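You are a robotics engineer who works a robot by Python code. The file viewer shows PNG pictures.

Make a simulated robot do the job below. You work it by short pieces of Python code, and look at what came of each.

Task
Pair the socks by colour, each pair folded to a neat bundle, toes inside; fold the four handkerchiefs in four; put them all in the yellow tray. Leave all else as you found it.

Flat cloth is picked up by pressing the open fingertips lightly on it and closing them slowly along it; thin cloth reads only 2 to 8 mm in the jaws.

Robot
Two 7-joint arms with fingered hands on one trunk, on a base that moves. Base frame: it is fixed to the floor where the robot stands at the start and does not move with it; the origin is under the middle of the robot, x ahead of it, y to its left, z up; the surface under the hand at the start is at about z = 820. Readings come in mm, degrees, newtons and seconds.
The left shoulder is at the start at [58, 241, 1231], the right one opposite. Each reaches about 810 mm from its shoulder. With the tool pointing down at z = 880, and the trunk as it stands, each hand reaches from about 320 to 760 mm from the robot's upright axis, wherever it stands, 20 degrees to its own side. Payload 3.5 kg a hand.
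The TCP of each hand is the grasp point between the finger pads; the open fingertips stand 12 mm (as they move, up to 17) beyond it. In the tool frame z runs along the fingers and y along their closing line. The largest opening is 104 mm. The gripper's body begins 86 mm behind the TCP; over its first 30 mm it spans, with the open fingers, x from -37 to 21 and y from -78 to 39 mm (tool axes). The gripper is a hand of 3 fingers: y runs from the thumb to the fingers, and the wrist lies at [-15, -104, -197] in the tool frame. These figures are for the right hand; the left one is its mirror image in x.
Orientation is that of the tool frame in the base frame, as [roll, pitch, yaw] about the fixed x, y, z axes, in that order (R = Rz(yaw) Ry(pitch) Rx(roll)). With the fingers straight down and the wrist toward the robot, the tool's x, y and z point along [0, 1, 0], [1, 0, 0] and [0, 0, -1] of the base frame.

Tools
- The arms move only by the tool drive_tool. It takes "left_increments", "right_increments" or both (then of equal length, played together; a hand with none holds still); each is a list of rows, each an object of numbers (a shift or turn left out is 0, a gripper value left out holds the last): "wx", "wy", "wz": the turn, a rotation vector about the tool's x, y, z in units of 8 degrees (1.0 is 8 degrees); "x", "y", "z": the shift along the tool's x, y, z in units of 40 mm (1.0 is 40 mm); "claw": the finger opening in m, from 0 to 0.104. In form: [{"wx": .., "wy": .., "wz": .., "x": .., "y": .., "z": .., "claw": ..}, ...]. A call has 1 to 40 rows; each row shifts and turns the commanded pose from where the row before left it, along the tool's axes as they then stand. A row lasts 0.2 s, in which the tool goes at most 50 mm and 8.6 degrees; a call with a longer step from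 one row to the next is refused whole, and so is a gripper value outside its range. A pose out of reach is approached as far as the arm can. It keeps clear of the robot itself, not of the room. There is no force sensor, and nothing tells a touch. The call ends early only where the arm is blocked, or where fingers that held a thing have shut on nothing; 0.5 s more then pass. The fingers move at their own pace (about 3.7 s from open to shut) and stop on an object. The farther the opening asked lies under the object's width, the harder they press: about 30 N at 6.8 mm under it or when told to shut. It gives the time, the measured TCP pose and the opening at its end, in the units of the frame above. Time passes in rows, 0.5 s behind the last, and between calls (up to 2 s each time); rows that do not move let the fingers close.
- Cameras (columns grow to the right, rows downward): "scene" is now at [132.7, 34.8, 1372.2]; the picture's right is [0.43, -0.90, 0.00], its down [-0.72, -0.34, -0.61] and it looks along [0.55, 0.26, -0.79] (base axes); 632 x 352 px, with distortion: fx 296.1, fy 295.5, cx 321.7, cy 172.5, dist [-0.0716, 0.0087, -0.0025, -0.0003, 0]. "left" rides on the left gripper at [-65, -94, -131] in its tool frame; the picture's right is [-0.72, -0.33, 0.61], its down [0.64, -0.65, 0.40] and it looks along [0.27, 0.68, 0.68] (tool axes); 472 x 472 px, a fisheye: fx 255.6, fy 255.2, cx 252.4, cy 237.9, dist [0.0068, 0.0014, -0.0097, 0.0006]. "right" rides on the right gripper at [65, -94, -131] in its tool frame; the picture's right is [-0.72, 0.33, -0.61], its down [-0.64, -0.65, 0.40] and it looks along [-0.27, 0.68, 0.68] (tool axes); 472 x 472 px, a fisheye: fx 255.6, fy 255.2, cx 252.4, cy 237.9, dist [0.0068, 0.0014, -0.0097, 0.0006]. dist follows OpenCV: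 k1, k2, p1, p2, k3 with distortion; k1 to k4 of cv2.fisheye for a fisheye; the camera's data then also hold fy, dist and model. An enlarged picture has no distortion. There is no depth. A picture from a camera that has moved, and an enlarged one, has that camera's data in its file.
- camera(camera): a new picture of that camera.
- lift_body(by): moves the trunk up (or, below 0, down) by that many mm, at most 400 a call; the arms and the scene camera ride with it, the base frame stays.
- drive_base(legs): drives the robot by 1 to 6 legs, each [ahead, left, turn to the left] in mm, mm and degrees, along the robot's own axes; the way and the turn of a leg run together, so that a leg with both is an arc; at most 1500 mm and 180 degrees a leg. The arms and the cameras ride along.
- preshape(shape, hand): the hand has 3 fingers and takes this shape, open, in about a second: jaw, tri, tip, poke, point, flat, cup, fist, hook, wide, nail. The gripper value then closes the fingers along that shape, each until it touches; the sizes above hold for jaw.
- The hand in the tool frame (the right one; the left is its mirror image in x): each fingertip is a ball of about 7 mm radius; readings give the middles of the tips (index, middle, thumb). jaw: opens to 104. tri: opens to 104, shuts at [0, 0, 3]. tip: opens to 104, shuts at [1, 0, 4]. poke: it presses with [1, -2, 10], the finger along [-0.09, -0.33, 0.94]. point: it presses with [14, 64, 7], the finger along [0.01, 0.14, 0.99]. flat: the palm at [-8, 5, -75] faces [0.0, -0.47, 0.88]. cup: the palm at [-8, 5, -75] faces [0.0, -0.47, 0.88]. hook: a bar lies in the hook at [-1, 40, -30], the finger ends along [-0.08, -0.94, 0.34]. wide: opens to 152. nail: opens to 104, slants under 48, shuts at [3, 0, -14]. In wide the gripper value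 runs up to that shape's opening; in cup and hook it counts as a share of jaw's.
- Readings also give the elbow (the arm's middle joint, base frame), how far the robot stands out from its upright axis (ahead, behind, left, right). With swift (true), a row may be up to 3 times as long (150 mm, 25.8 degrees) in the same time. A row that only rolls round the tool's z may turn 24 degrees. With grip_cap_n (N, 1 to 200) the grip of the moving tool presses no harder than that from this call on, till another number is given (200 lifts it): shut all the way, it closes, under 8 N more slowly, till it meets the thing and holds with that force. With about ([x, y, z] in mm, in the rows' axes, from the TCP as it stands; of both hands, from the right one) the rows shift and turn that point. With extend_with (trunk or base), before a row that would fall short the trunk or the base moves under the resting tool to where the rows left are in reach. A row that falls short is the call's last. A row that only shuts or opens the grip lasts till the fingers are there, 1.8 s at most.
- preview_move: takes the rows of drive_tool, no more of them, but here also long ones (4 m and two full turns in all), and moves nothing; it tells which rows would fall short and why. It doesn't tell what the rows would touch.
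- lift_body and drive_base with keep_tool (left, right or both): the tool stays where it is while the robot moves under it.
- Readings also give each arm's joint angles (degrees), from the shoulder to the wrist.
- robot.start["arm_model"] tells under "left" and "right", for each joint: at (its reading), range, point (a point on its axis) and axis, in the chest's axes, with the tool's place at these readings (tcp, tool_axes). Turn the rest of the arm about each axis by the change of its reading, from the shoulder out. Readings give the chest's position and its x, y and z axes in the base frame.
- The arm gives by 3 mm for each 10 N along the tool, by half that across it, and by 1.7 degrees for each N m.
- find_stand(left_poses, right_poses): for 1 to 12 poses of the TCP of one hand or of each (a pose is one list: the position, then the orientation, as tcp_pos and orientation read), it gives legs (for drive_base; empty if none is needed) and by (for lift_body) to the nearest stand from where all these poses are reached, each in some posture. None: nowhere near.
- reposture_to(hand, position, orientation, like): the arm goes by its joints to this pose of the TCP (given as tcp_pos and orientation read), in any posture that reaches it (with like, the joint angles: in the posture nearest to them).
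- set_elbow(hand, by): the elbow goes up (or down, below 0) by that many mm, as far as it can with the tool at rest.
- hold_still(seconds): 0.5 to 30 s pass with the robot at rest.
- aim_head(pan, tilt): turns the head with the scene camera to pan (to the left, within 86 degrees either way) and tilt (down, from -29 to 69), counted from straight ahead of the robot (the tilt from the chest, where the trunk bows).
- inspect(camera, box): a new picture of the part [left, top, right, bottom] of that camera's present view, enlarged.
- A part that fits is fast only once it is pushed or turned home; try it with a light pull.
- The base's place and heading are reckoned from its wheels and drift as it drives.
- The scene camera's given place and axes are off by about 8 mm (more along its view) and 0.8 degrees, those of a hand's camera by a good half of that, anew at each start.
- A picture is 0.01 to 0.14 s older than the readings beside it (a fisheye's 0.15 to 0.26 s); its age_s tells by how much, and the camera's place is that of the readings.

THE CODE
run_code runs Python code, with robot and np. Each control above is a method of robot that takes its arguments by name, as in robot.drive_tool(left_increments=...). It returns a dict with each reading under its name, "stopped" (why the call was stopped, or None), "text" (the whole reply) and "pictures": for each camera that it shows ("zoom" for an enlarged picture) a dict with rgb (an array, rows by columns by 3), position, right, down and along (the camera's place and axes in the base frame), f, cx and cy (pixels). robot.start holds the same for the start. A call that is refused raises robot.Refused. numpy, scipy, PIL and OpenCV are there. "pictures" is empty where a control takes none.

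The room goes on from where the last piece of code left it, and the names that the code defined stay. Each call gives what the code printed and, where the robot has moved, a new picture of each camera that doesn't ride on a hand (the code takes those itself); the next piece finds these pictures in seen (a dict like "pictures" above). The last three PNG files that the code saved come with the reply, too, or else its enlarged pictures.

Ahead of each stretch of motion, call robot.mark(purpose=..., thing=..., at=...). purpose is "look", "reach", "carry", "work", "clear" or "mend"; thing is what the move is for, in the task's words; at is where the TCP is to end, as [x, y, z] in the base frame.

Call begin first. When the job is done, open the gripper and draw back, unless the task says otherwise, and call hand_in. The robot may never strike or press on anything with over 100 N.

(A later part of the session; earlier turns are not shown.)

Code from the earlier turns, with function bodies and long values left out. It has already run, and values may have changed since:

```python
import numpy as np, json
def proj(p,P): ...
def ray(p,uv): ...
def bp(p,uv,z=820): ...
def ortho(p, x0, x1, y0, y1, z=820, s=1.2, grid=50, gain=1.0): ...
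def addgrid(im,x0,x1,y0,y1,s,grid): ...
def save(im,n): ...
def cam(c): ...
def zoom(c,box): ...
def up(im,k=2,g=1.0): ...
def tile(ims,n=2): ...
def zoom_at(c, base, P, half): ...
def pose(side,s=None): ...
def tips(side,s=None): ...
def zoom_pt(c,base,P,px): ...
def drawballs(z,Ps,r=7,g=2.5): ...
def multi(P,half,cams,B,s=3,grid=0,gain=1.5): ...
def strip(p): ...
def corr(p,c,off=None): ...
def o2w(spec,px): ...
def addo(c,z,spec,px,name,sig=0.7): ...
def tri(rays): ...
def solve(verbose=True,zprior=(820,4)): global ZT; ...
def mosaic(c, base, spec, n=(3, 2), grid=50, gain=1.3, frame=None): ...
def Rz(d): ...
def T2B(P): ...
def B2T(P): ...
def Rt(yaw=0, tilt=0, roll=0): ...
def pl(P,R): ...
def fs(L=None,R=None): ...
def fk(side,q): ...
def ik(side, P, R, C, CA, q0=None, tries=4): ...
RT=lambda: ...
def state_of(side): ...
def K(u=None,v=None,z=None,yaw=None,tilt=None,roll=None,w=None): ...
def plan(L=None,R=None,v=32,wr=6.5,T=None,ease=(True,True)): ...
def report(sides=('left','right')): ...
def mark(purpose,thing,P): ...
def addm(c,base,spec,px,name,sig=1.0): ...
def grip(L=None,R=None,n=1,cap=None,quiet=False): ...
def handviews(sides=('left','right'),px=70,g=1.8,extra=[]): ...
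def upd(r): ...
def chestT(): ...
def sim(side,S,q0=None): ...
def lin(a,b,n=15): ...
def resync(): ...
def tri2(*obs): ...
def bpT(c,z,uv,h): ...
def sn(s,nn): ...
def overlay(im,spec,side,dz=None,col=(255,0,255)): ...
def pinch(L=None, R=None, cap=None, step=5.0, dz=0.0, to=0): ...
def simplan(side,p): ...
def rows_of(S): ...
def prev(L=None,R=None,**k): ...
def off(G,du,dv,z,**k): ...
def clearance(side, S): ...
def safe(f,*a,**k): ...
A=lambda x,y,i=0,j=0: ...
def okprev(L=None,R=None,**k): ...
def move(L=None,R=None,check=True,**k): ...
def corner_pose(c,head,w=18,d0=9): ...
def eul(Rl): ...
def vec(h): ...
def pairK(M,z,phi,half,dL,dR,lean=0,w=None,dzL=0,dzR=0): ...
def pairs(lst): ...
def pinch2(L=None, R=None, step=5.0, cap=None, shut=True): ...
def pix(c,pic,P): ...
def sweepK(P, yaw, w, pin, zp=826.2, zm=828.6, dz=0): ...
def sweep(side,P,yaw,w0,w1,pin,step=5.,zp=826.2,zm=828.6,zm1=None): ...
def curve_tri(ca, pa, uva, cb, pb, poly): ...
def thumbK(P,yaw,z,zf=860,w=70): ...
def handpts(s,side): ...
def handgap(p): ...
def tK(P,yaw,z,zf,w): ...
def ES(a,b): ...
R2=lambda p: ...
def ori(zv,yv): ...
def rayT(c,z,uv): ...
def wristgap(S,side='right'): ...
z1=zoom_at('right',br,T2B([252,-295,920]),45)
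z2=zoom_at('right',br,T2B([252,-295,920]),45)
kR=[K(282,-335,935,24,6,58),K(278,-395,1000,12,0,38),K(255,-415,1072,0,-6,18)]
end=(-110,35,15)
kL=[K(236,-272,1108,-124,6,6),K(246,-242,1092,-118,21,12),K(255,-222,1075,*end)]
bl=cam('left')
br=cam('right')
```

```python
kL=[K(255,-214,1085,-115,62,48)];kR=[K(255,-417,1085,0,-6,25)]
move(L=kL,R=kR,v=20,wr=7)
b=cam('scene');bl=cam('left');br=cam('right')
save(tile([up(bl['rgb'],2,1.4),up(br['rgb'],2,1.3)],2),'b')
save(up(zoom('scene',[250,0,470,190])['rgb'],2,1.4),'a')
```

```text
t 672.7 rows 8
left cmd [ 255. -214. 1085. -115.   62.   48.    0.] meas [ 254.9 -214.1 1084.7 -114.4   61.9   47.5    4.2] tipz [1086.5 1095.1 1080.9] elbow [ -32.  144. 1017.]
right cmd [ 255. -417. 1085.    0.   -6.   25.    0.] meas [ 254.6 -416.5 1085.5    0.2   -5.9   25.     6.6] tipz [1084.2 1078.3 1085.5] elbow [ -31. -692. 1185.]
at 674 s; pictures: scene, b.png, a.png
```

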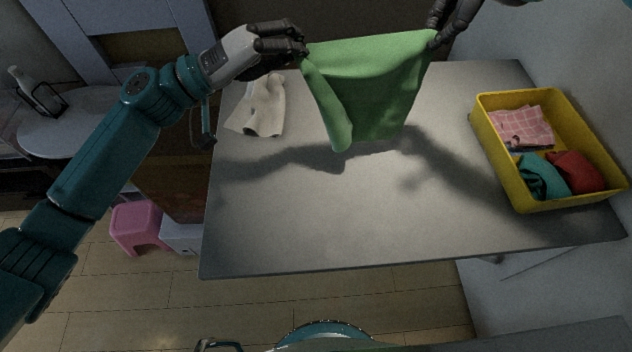

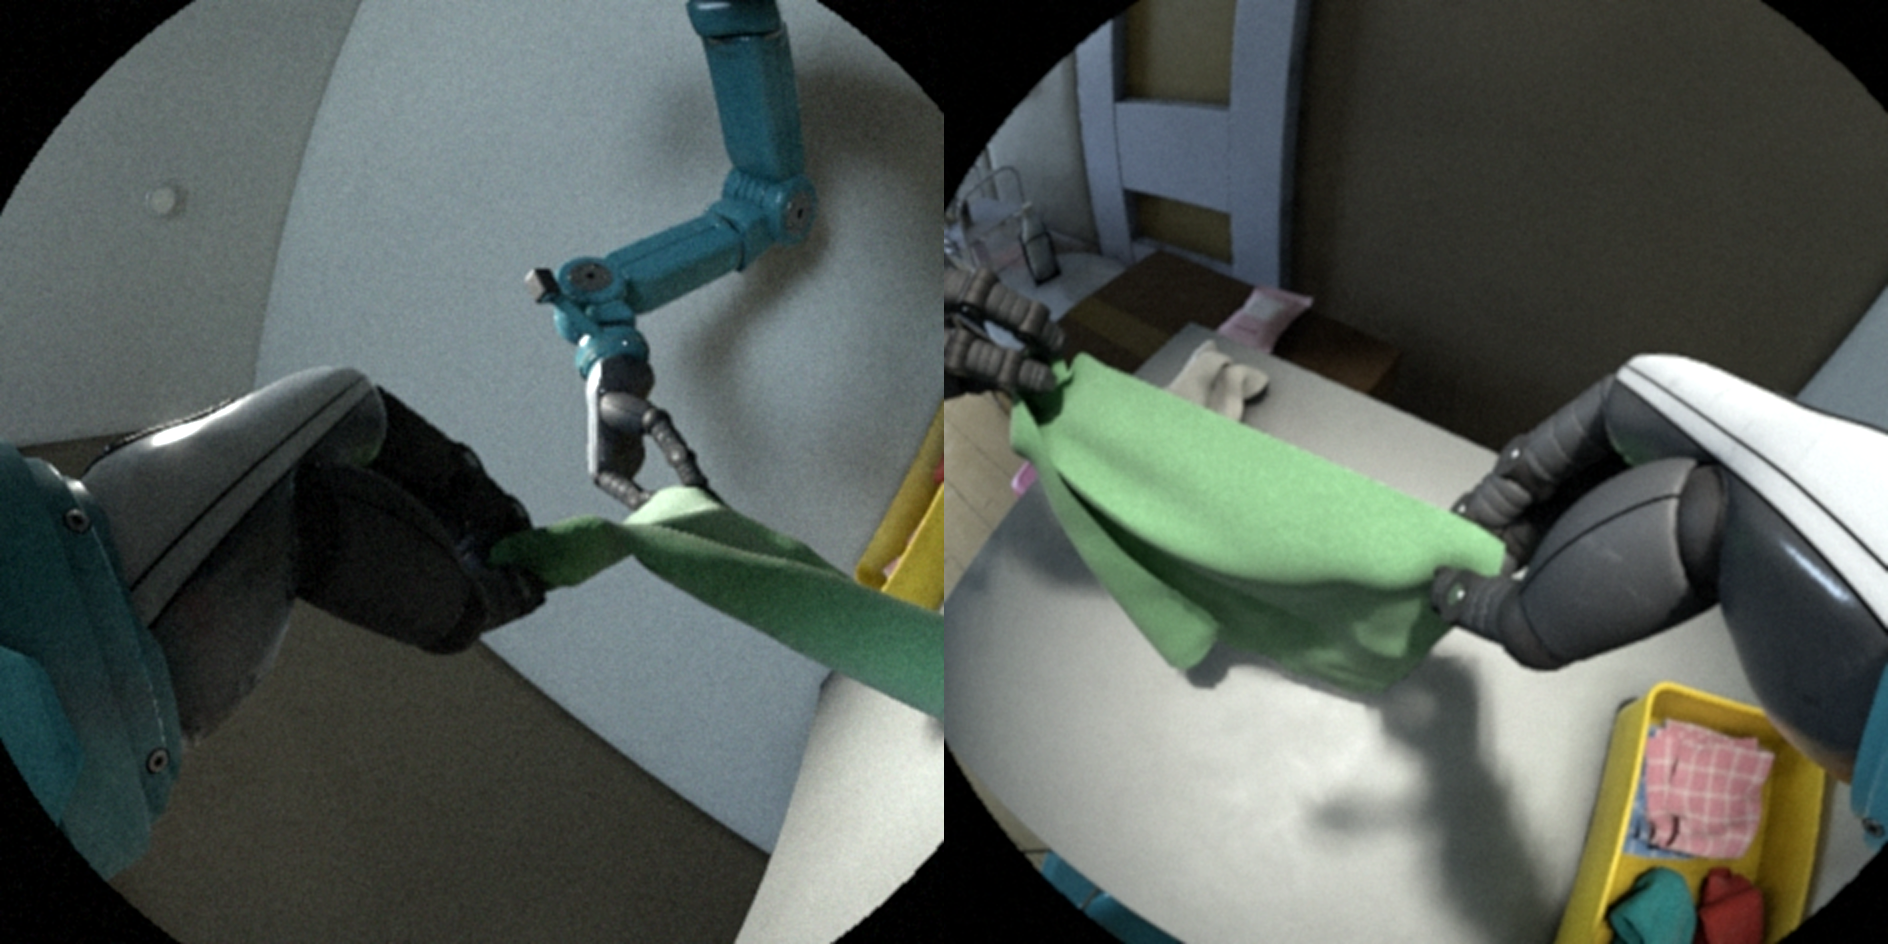

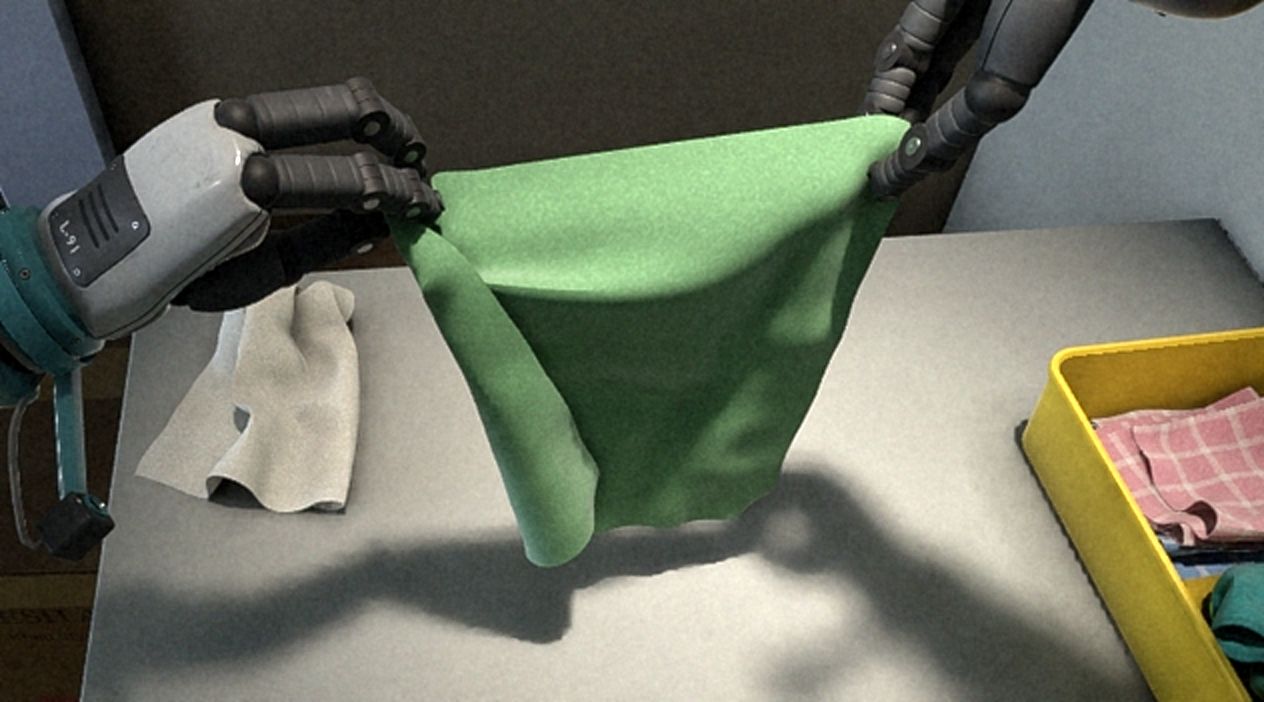

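```python
kL=[K(255,-236,1032,-110,45,25)];kR=[K(255,-396,1152,0,-6,45)]
mark('mend','green handkerchief',[255,-316,1090])
move(L=kL,R=kR,v=22,wr=7)
b=cam('scene');bl=cam('left');br=cam('right')
save(tile([up(bl['rgb'],2,1.4),up(br['rgb'],2,1.3)],2),'b')
save(up(zoom('scene',[250,0,470,190])['rgb'],2,1.4),'a')
```

```text
t 675.4 rows 6
left cmd [ 255. -236. 1032. -110.   45.   25.    0.] meas [ 255.1 -236.6 1033.4 -110.1   44.8   25.1    4.2] tipz [1034.1 1041.2 1029.9] elbow [  26.  131. 1073.]
right cmd [ 255. -396. 1152.    0.   -6.   45.    0.] meas [ 254.3 -393.9 1151.    -0.2   -6.3   45.     5.6] tipz [1151.9 1140.9 1150.5] elbow [ -42. -700. 1183.]
at 678 s; pictures: scene, b.png, a.png
```

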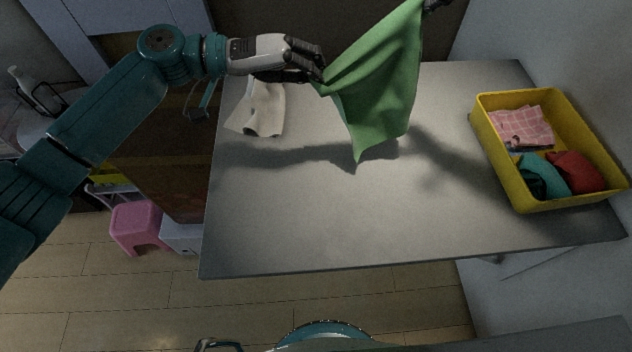

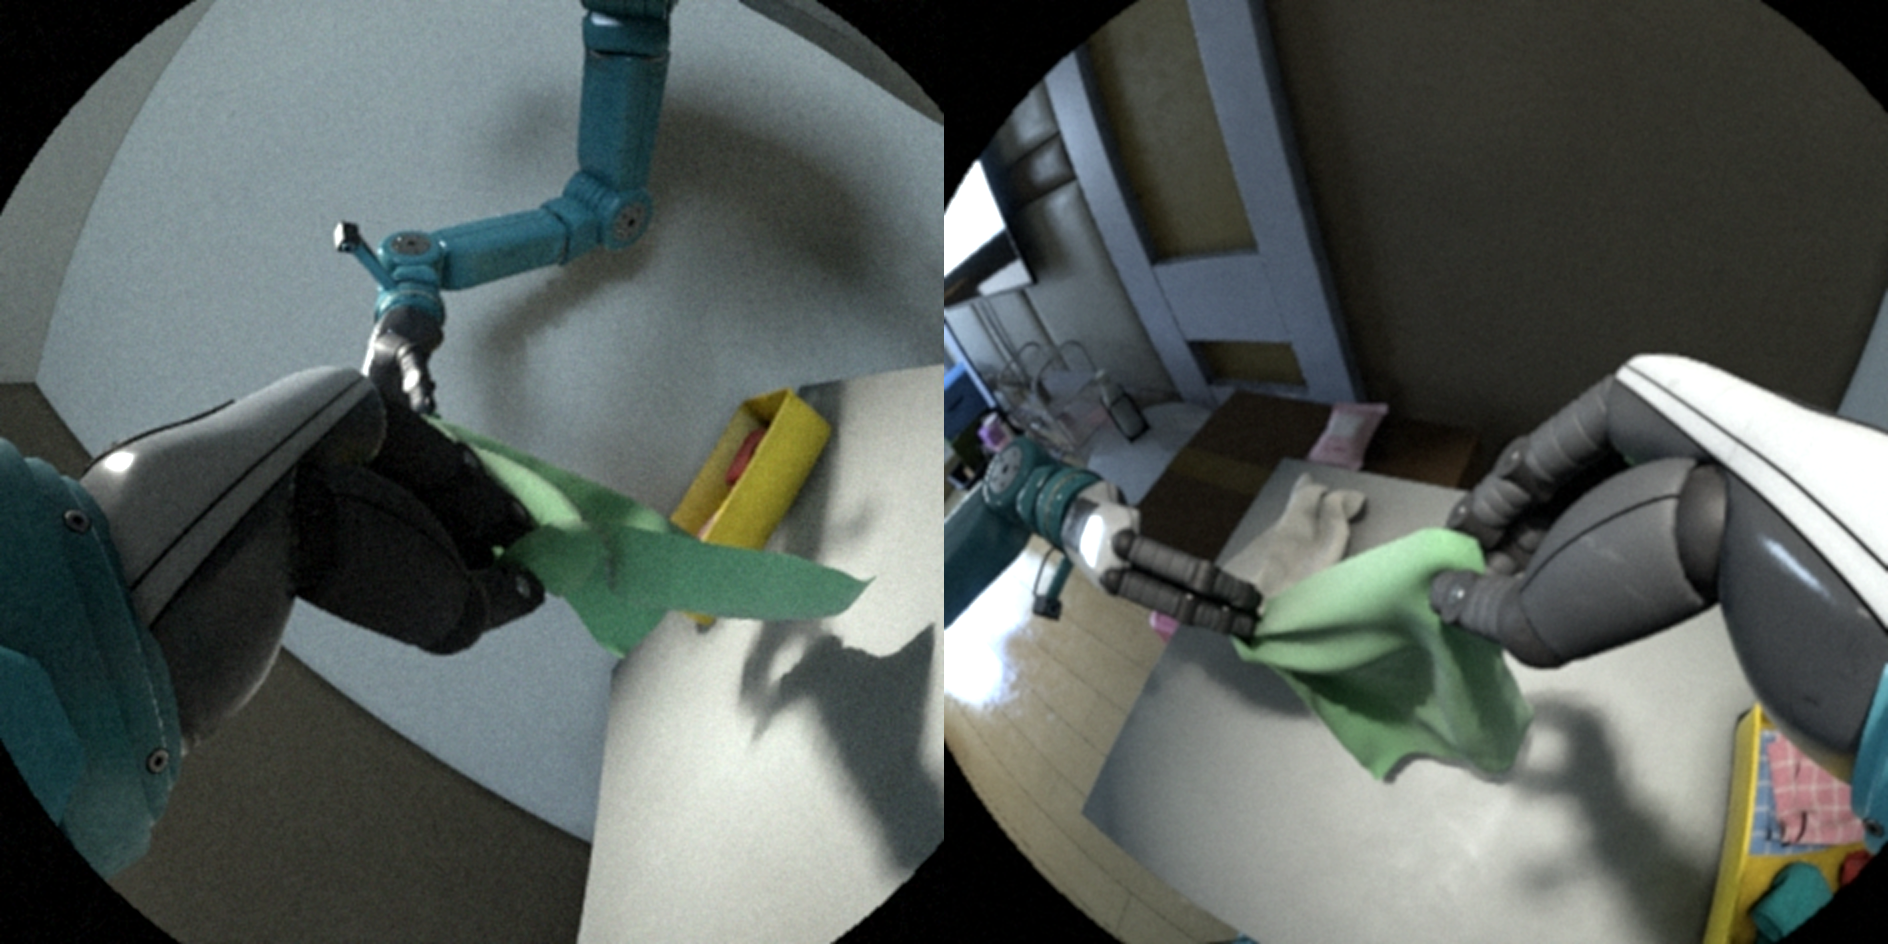

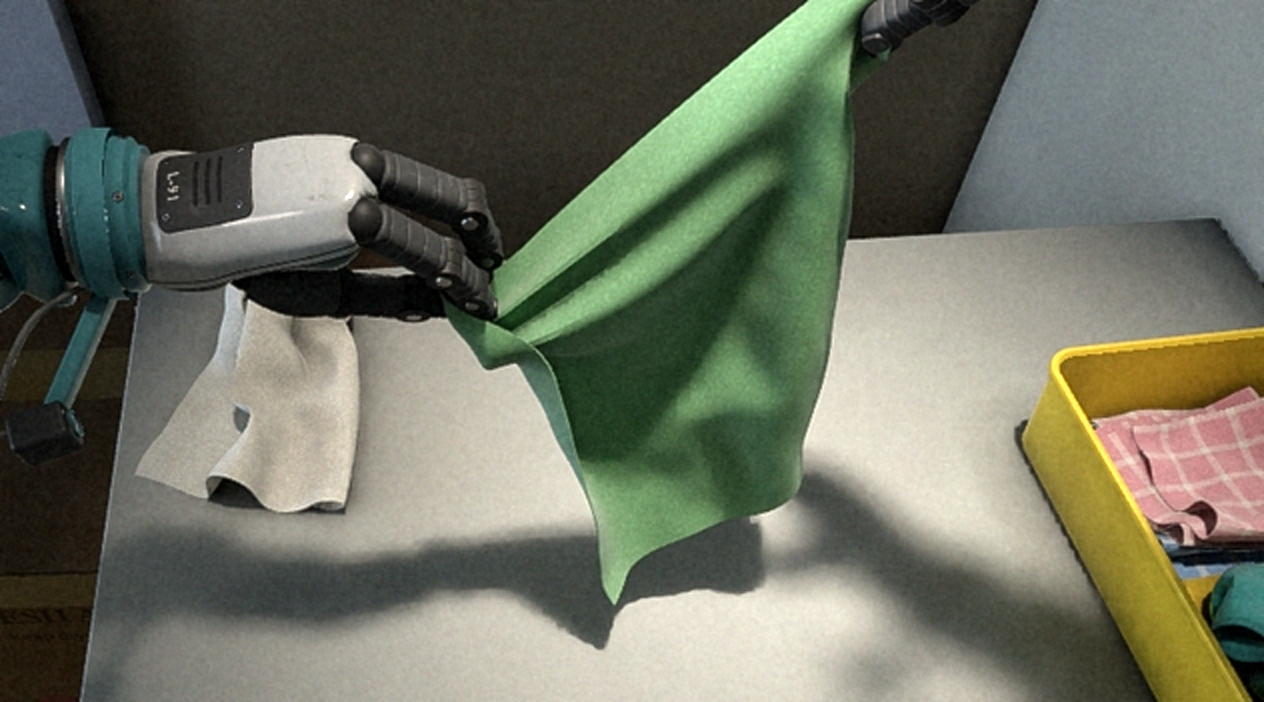

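```python
kL=[K(200,-232,1055,-108,42,15),K(150,-226,1070,-105,40,8)];kR=[K(200,-410,1138,0,-8,35),K(150,-421,1112,0,-10,25)]
mark('work','green handkerchief',[150,-323,1090])
move(L=kL,R=kR,v=16,wr=6)
robot.hold_still(seconds=0.5)
b=cam('scene');bl=cam('left');br=cam('right')
save(tile([up(bl['rgb'],2,1.4),up(br['rgb'],2,1.3)],2),'b')
save(up(zoom('scene',[260,20,500,230])['rgb'],2,1.4),'a')
```

```text
t 680.5 rows 9
left cmd [ 150. -226. 1070. -105.   40.    8.    0.] meas [ 150.7 -225.  1068.3 -104.9   39.8    8.3    4.2] tipz [1069.4 1073.2 1066.1] elbow [  15.  191. 1111.]
right cmd [ 150. -421. 1112.    0.  -10.   25.    0.] meas [ 150.6 -421.9 1112.4    0.1   -9.8   25.     3.6] tipz [1111.3 1104.8 1111. ] elbow [ -84. -727. 1205.]
at 683 s; pictures: scene, b.png, a.png
```

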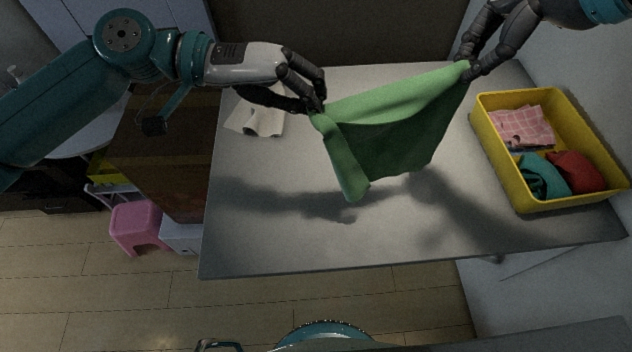

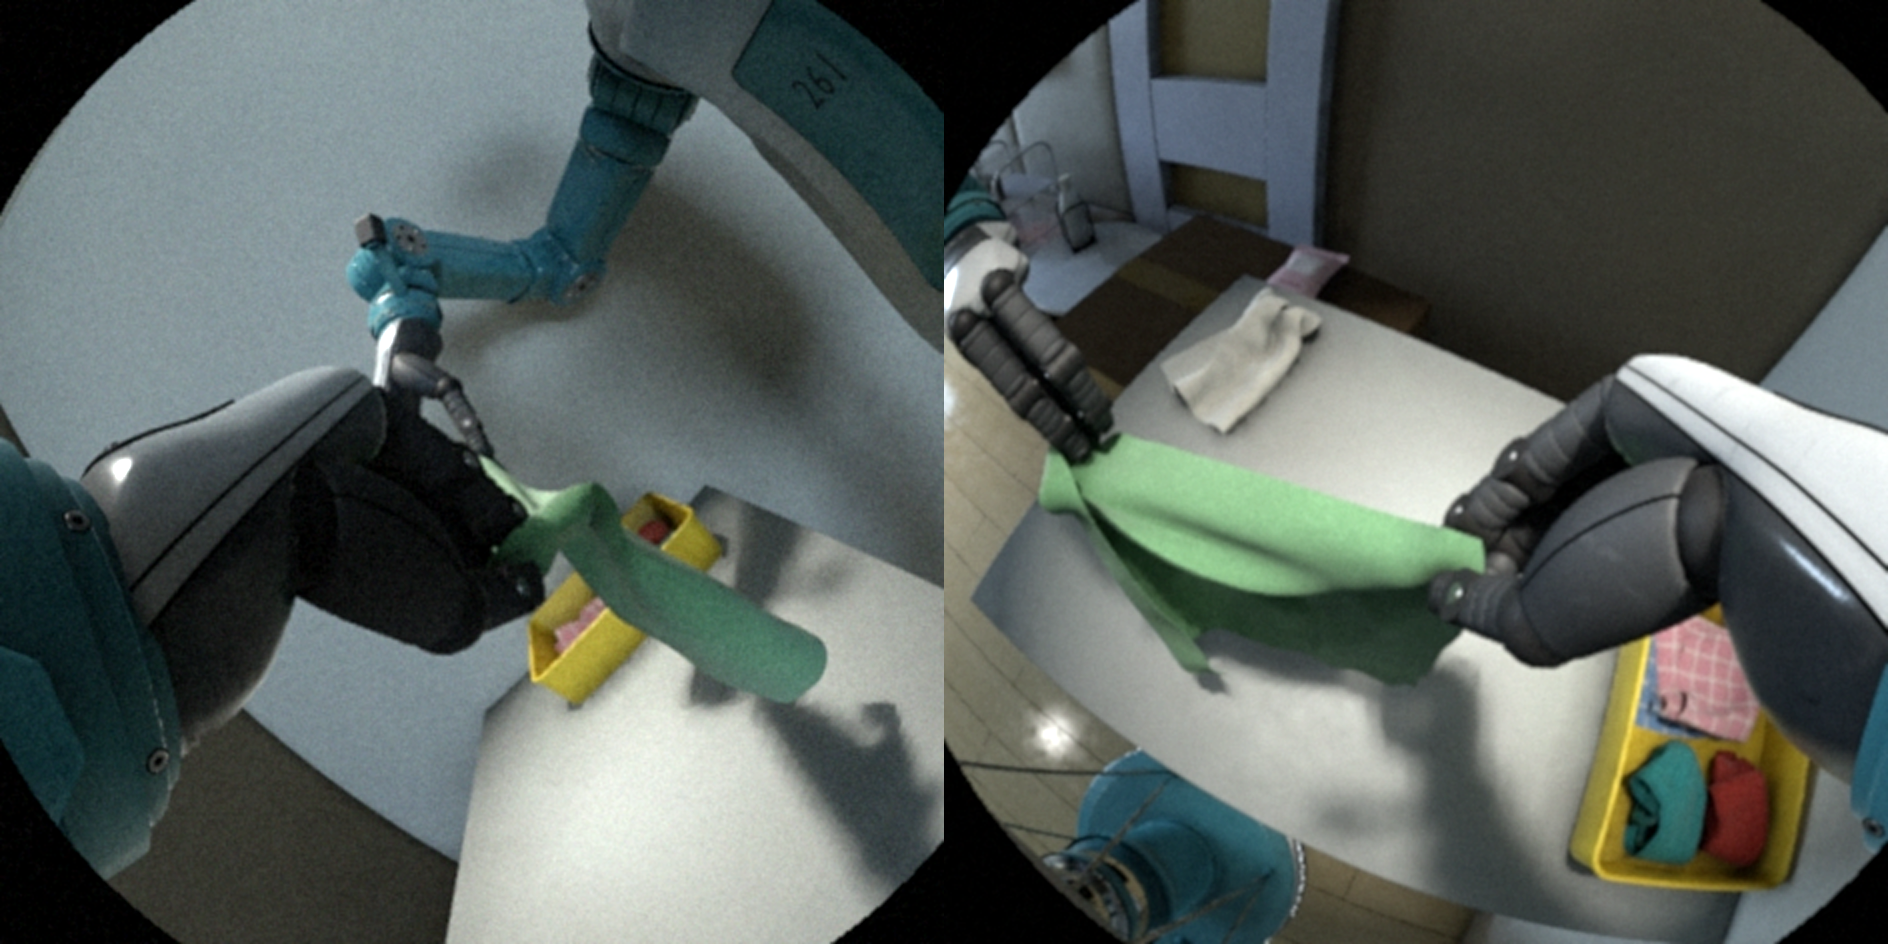

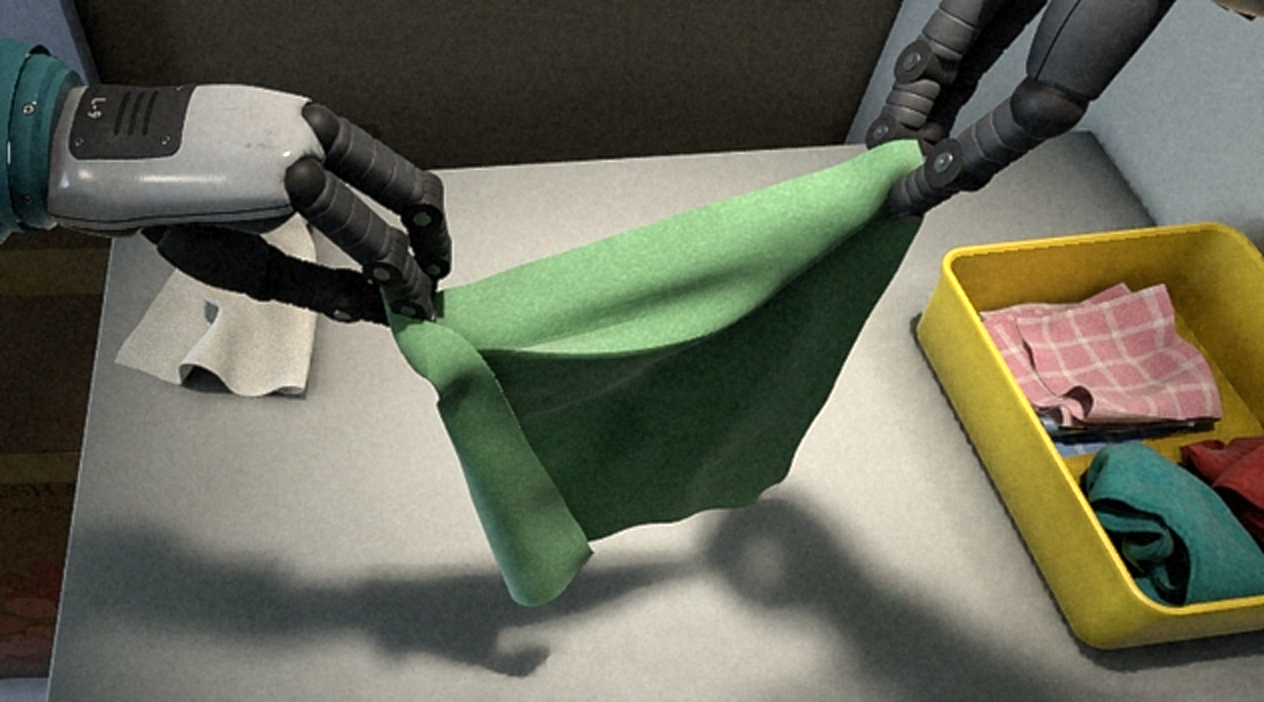

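```python
kL=[K(140,-185,1040,-105,40,10),K(140,-172,1026,-105,40,10)];kR=[K(140,-352,1138,0,-10,38),K(140,-326,1146,0,-10,45)]
prev(L=kL,R=kR,v=20,wr=6)
move(L=kL,R=kR,v=20,wr=6)
b=cam('scene');bl=cam('left');br=cam('right')
save(tile([up(bl['rgb'],2,1.4),up(br['rgb'],2,1.3)],2),'b')
save(up(zoom('scene',[230,20,470,240])['rgb'],2,1.4),'a')
```

```text
7 rows ['every row is in reach']
right max err 0.4 elbow v min -727.0 end [ -56. -710. 1189.] q [ 75.  62. -51. 134.  79. -65.  90.]
t 684.4 rows 7
left cmd [ 140. -172. 1026. -105.   40.   10.    0.] meas [ 139.3 -172.2 1026.6 -105.1   39.9    9.9    4.2] tipz [1027.6 1031.7 1024.4] elbow [ -28.  225. 1092.]
right cmd [ 140. -326. 1146.    0.  -10.   45.    0.] meas [ 139.7 -327.1 1146.6   -0.   -10.1   44.9    3.6] tipz [1148.  1136.2 1145. ] elbow [ -57. -710. 1192.]
at 687 s; pictures: scene, b.png, a.png
```

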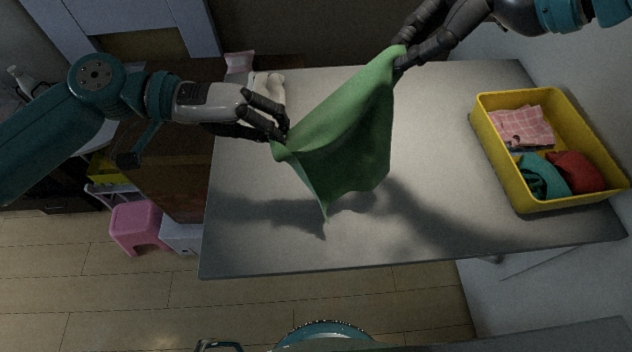

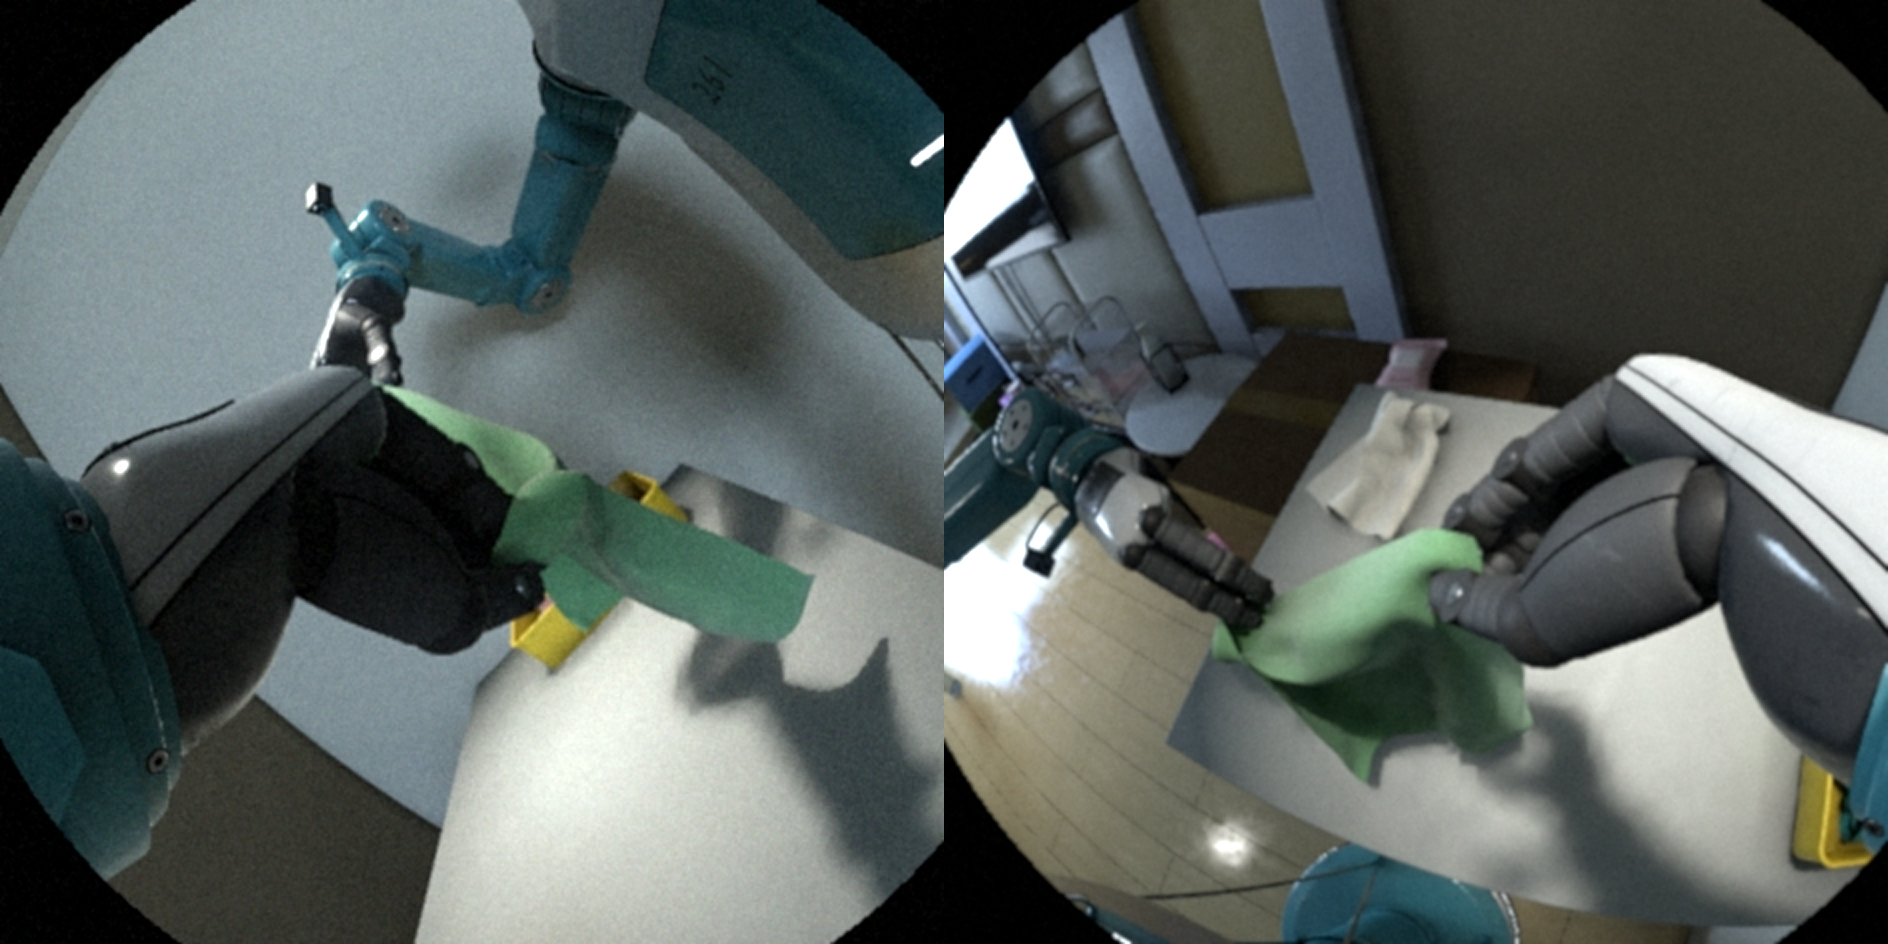

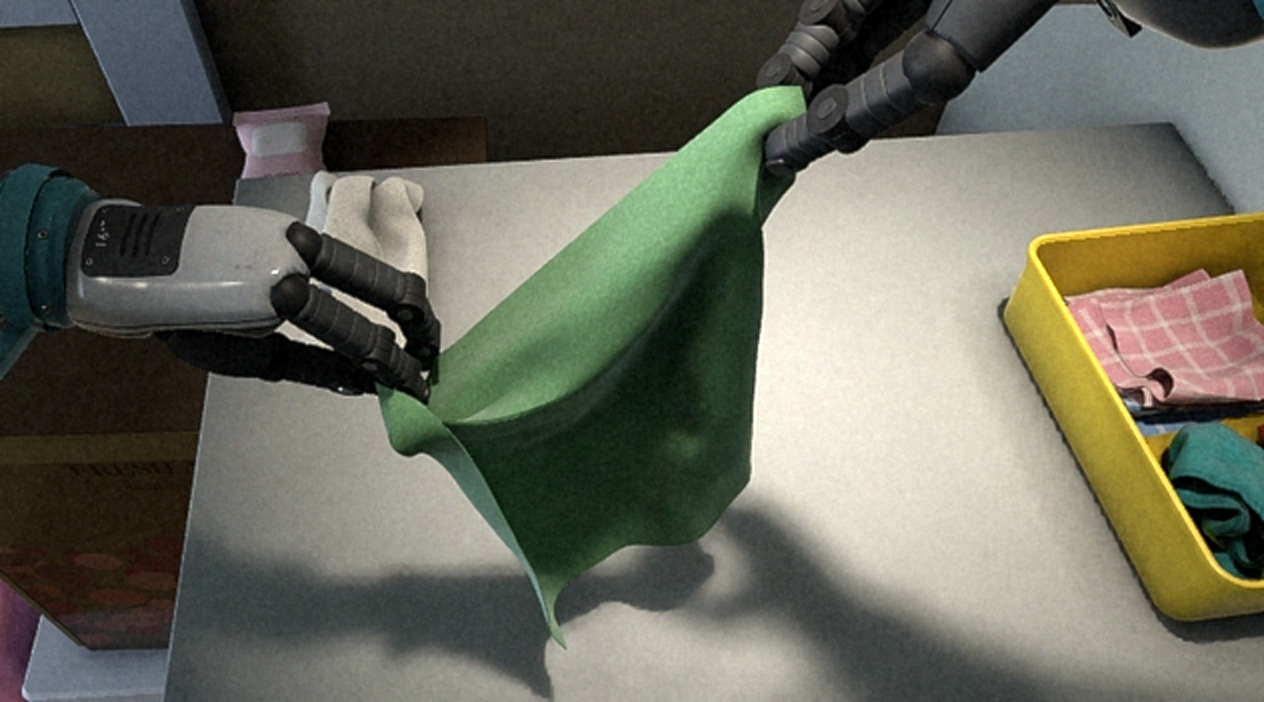

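```python
kL=[K(160,-262,1026,-112,40,10),K(195,-252,986,-110,38,8),K(237,-240,950,-105,34,5)]
kR=[K(135,-413,1146,-8,-10,45),K(170,-406,1100,-5,-8,42),K(224,-414,1036,0,-5,32)]
print([np.linalg.norm(np.array(a[:3])-np.array(c[:3])).round() for a,c in zip(kL,kR)])
mark('work','green handkerchief',[230,-327,990])
move(L=kL,R=kR,v=[20,16,18],wr=6)
b=cam('scene');bl=cam('left');br=cam('right')
save(tile([up(bl['rgb'],2,1.4),up(br['rgb'],2,1.3)],2),'b')
save(up(zoom('scene',[260,40,480,240])['rgb'],2,1.4),'a')
```

```text
[np.float64(194.0), np.float64(193.0), np.float64(195.0)]
t 690.1 rows 15
left cmd [ 237. -240.  950. -105.   34.    5.    0.] meas [ 236.4 -239.8  949.9 -105.3   33.9    5.3    4.2] tipz [951.2 953.6 947.9] elbow [  48.   95. 1088.]
right cmd [ 224. -414. 1036.    0.   -5.   32.    0.] meas [ 224.4 -414.9 1037.3    0.2   -5.2   32.     3.6] tipz [1038.6 1029.  1035.4] elbow [ -73. -714. 1166.]
at 690 s; pictures: scene, b.png, a.png
```

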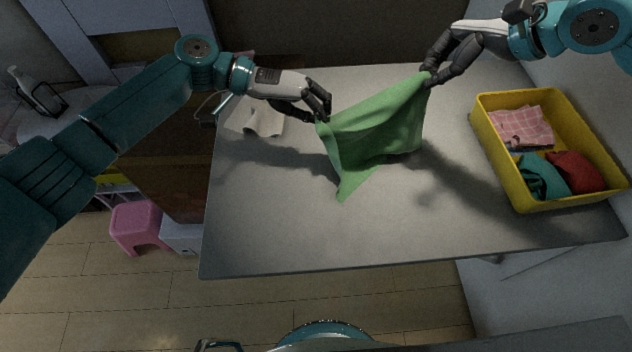

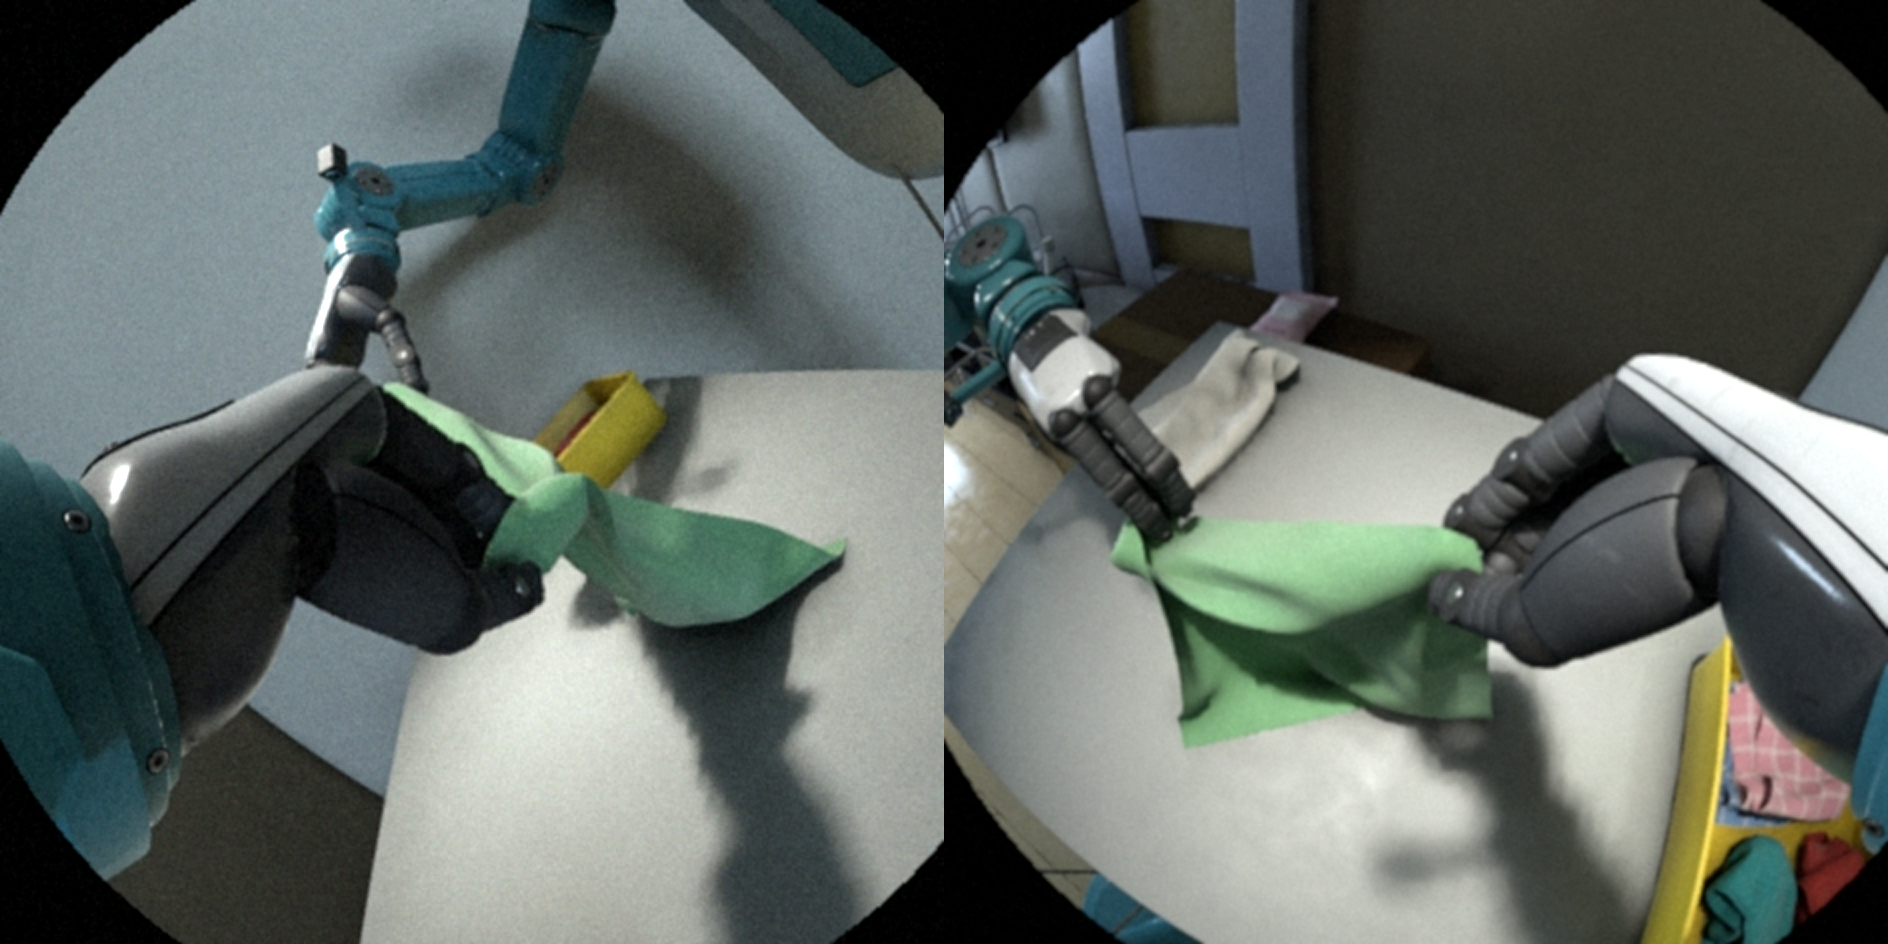

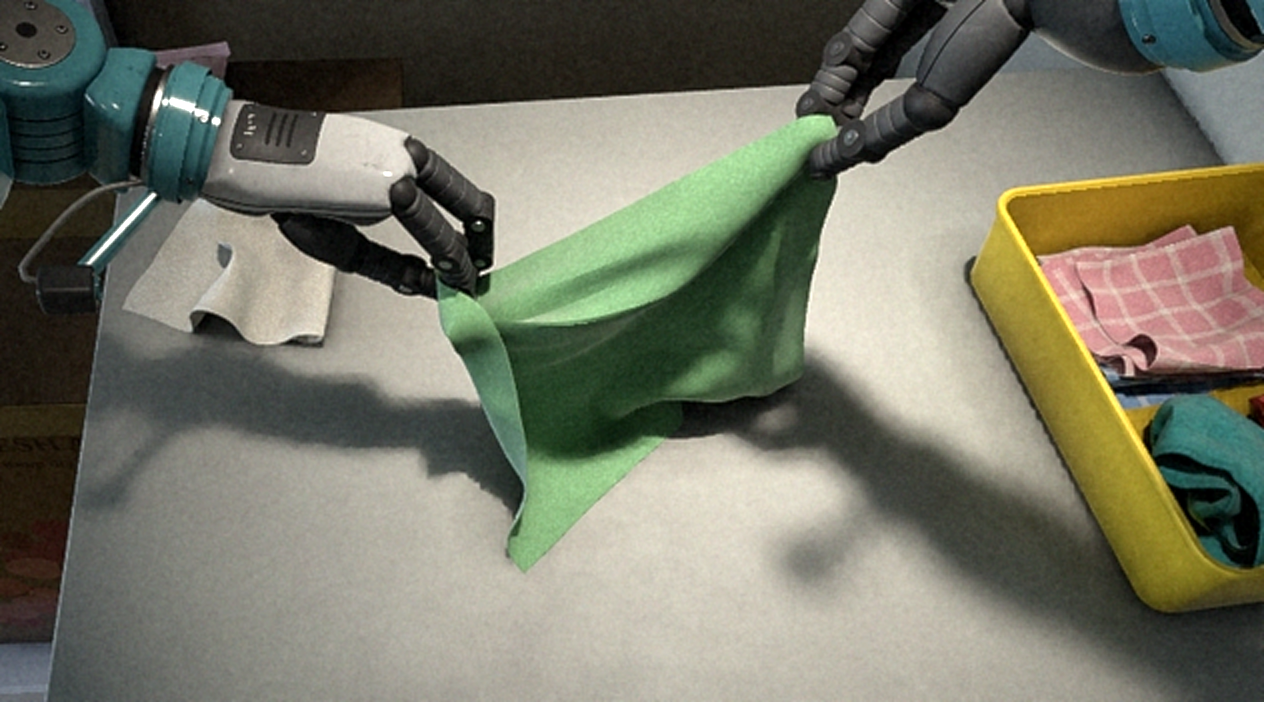

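```python
kL=[K(256,-233,932,-100,30,2),K(283,-222,905,-92,26,0)]
kR=[K(287,-413,985,10,0,25),K(340,-405,935,20,0,18)]
print([np.linalg.norm(np.array(a[:3])-np.array(c[:3])).round() for a,c in zip(kL,kR)])
move(L=kL,R=kR,v=17,wr=6)
b=cam('scene');bl=cam('left');br=cam('right')
save(tile([up(bl['rgb'],2,1.4),up(br['rgb'],2,1.3)],2),'b')
spec=(80,480,-560,-120,822,2.2)
m=mosaic('scene',b,spec,n=(2,2),frame=T2B)
save(overlay(overlay(m,spec,'left'),spec,'right'),'a')
```

```text
[np.float64(190.0), np.float64(194.0)]
t 693.2 rows 11
left cmd [ 283. -222.  905.  -92.   26.    0.    0.] meas [ 282.  -222.3  904.9  -92.3   26.     0.3    4.2] tipz [905.6 906.7 903.1] elbow [  55.   73. 1094.]
right cmd [ 340. -405.  935.   20.    0.   18.    0.] meas [ 340.  -405.1  934.7   20.1   -0.    18.1    3.6] tipz [934.9 929.2 932.9] elbow [  13. -627. 1127.]
at 693 s; pictures: scene, b.png, a.png
```

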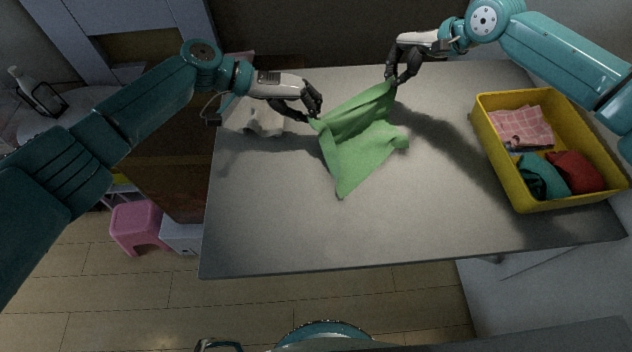

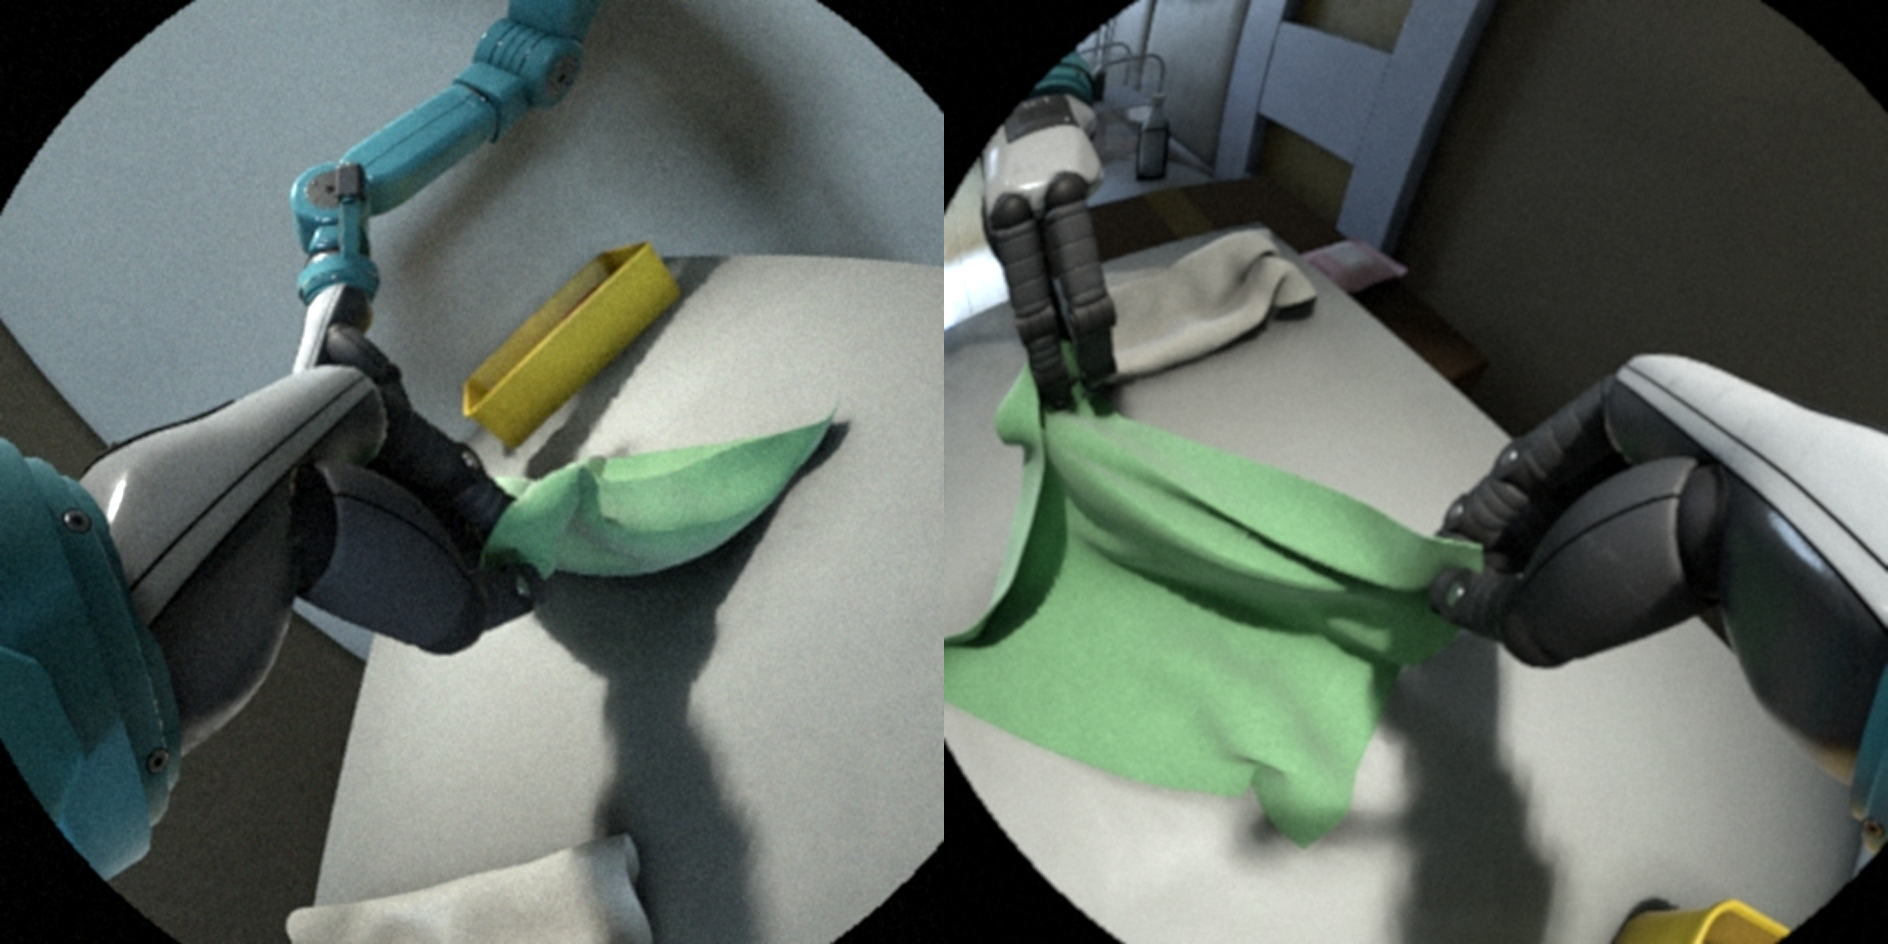

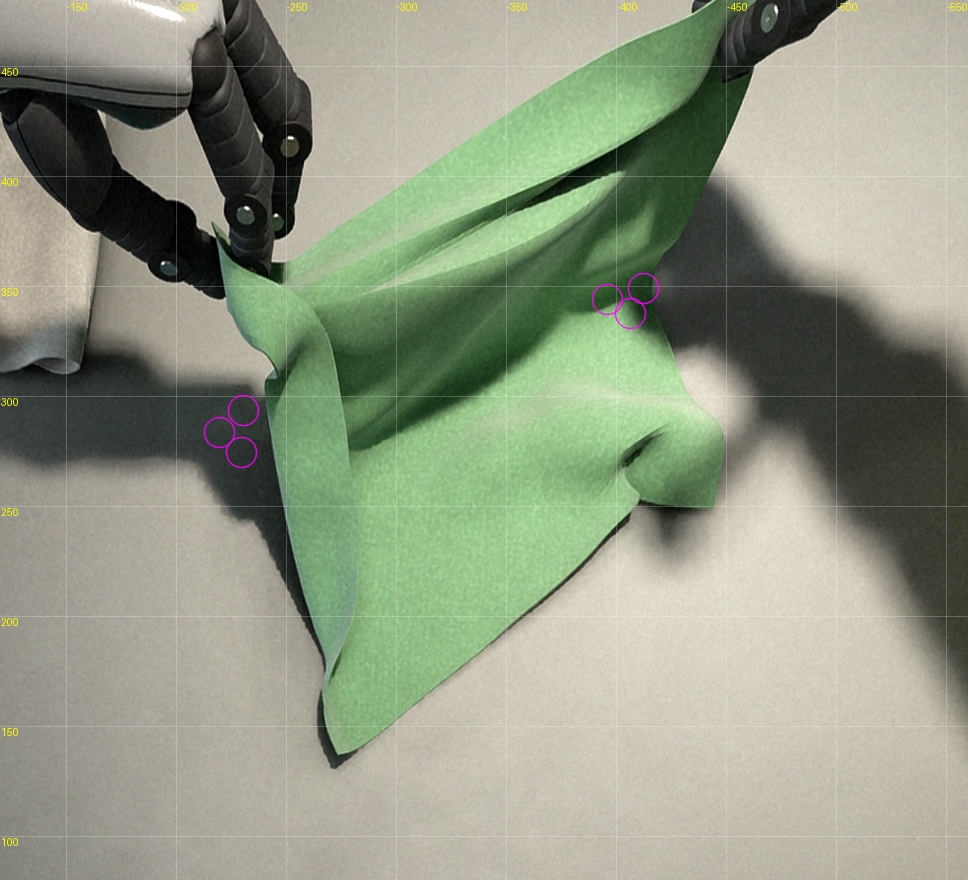

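```python
kL=[K(278,-195,900,-75,26,0),K(278,-168,890,-58,24,0)]
kR=[K(368,-366,918,30,0,18),K(388,-328,900,38,2,18)]
print([np.linalg.norm(np.array(a[:3])-np.array(c[:3])).round() for a,c in zip(kL,kR)])
move(L=kL,R=kR,v=15,wr=6)
b=cam('scene');bl=cam('left');br=cam('right')
save(tile([up(bl['rgb'],2,1.4),up(br['rgb'],2,1.3)],2),'b')
spec=(80,480,-520,-80,822,2.2)
m=mosaic('scene',b,spec,n=(2,2),frame=T2B)
save(overlay(overlay(m,spec,'left'),spec,'right'),'a')
```

```text
[np.float64(194.0), np.float64(194.0)]
t 695.3 rows 8
left cmd [ 278. -168.  890.  -58.   24.    0.    0.] meas [ 277.4 -167.9  890.3  -58.3   23.9    0.4    4.2] tipz [890.7 891.8 888.6] elbow [  28.  186. 1132.]
right cmd [ 388. -328.  900.   38.    2.   18.    0.] meas [ 387.6 -328.6  899.3   38.     1.9   17.9    3.6] tipz [899.8 894.  897.4] elbow [  74. -483. 1135.]
at 700 s; pictures: scene, b.png, a.png
```

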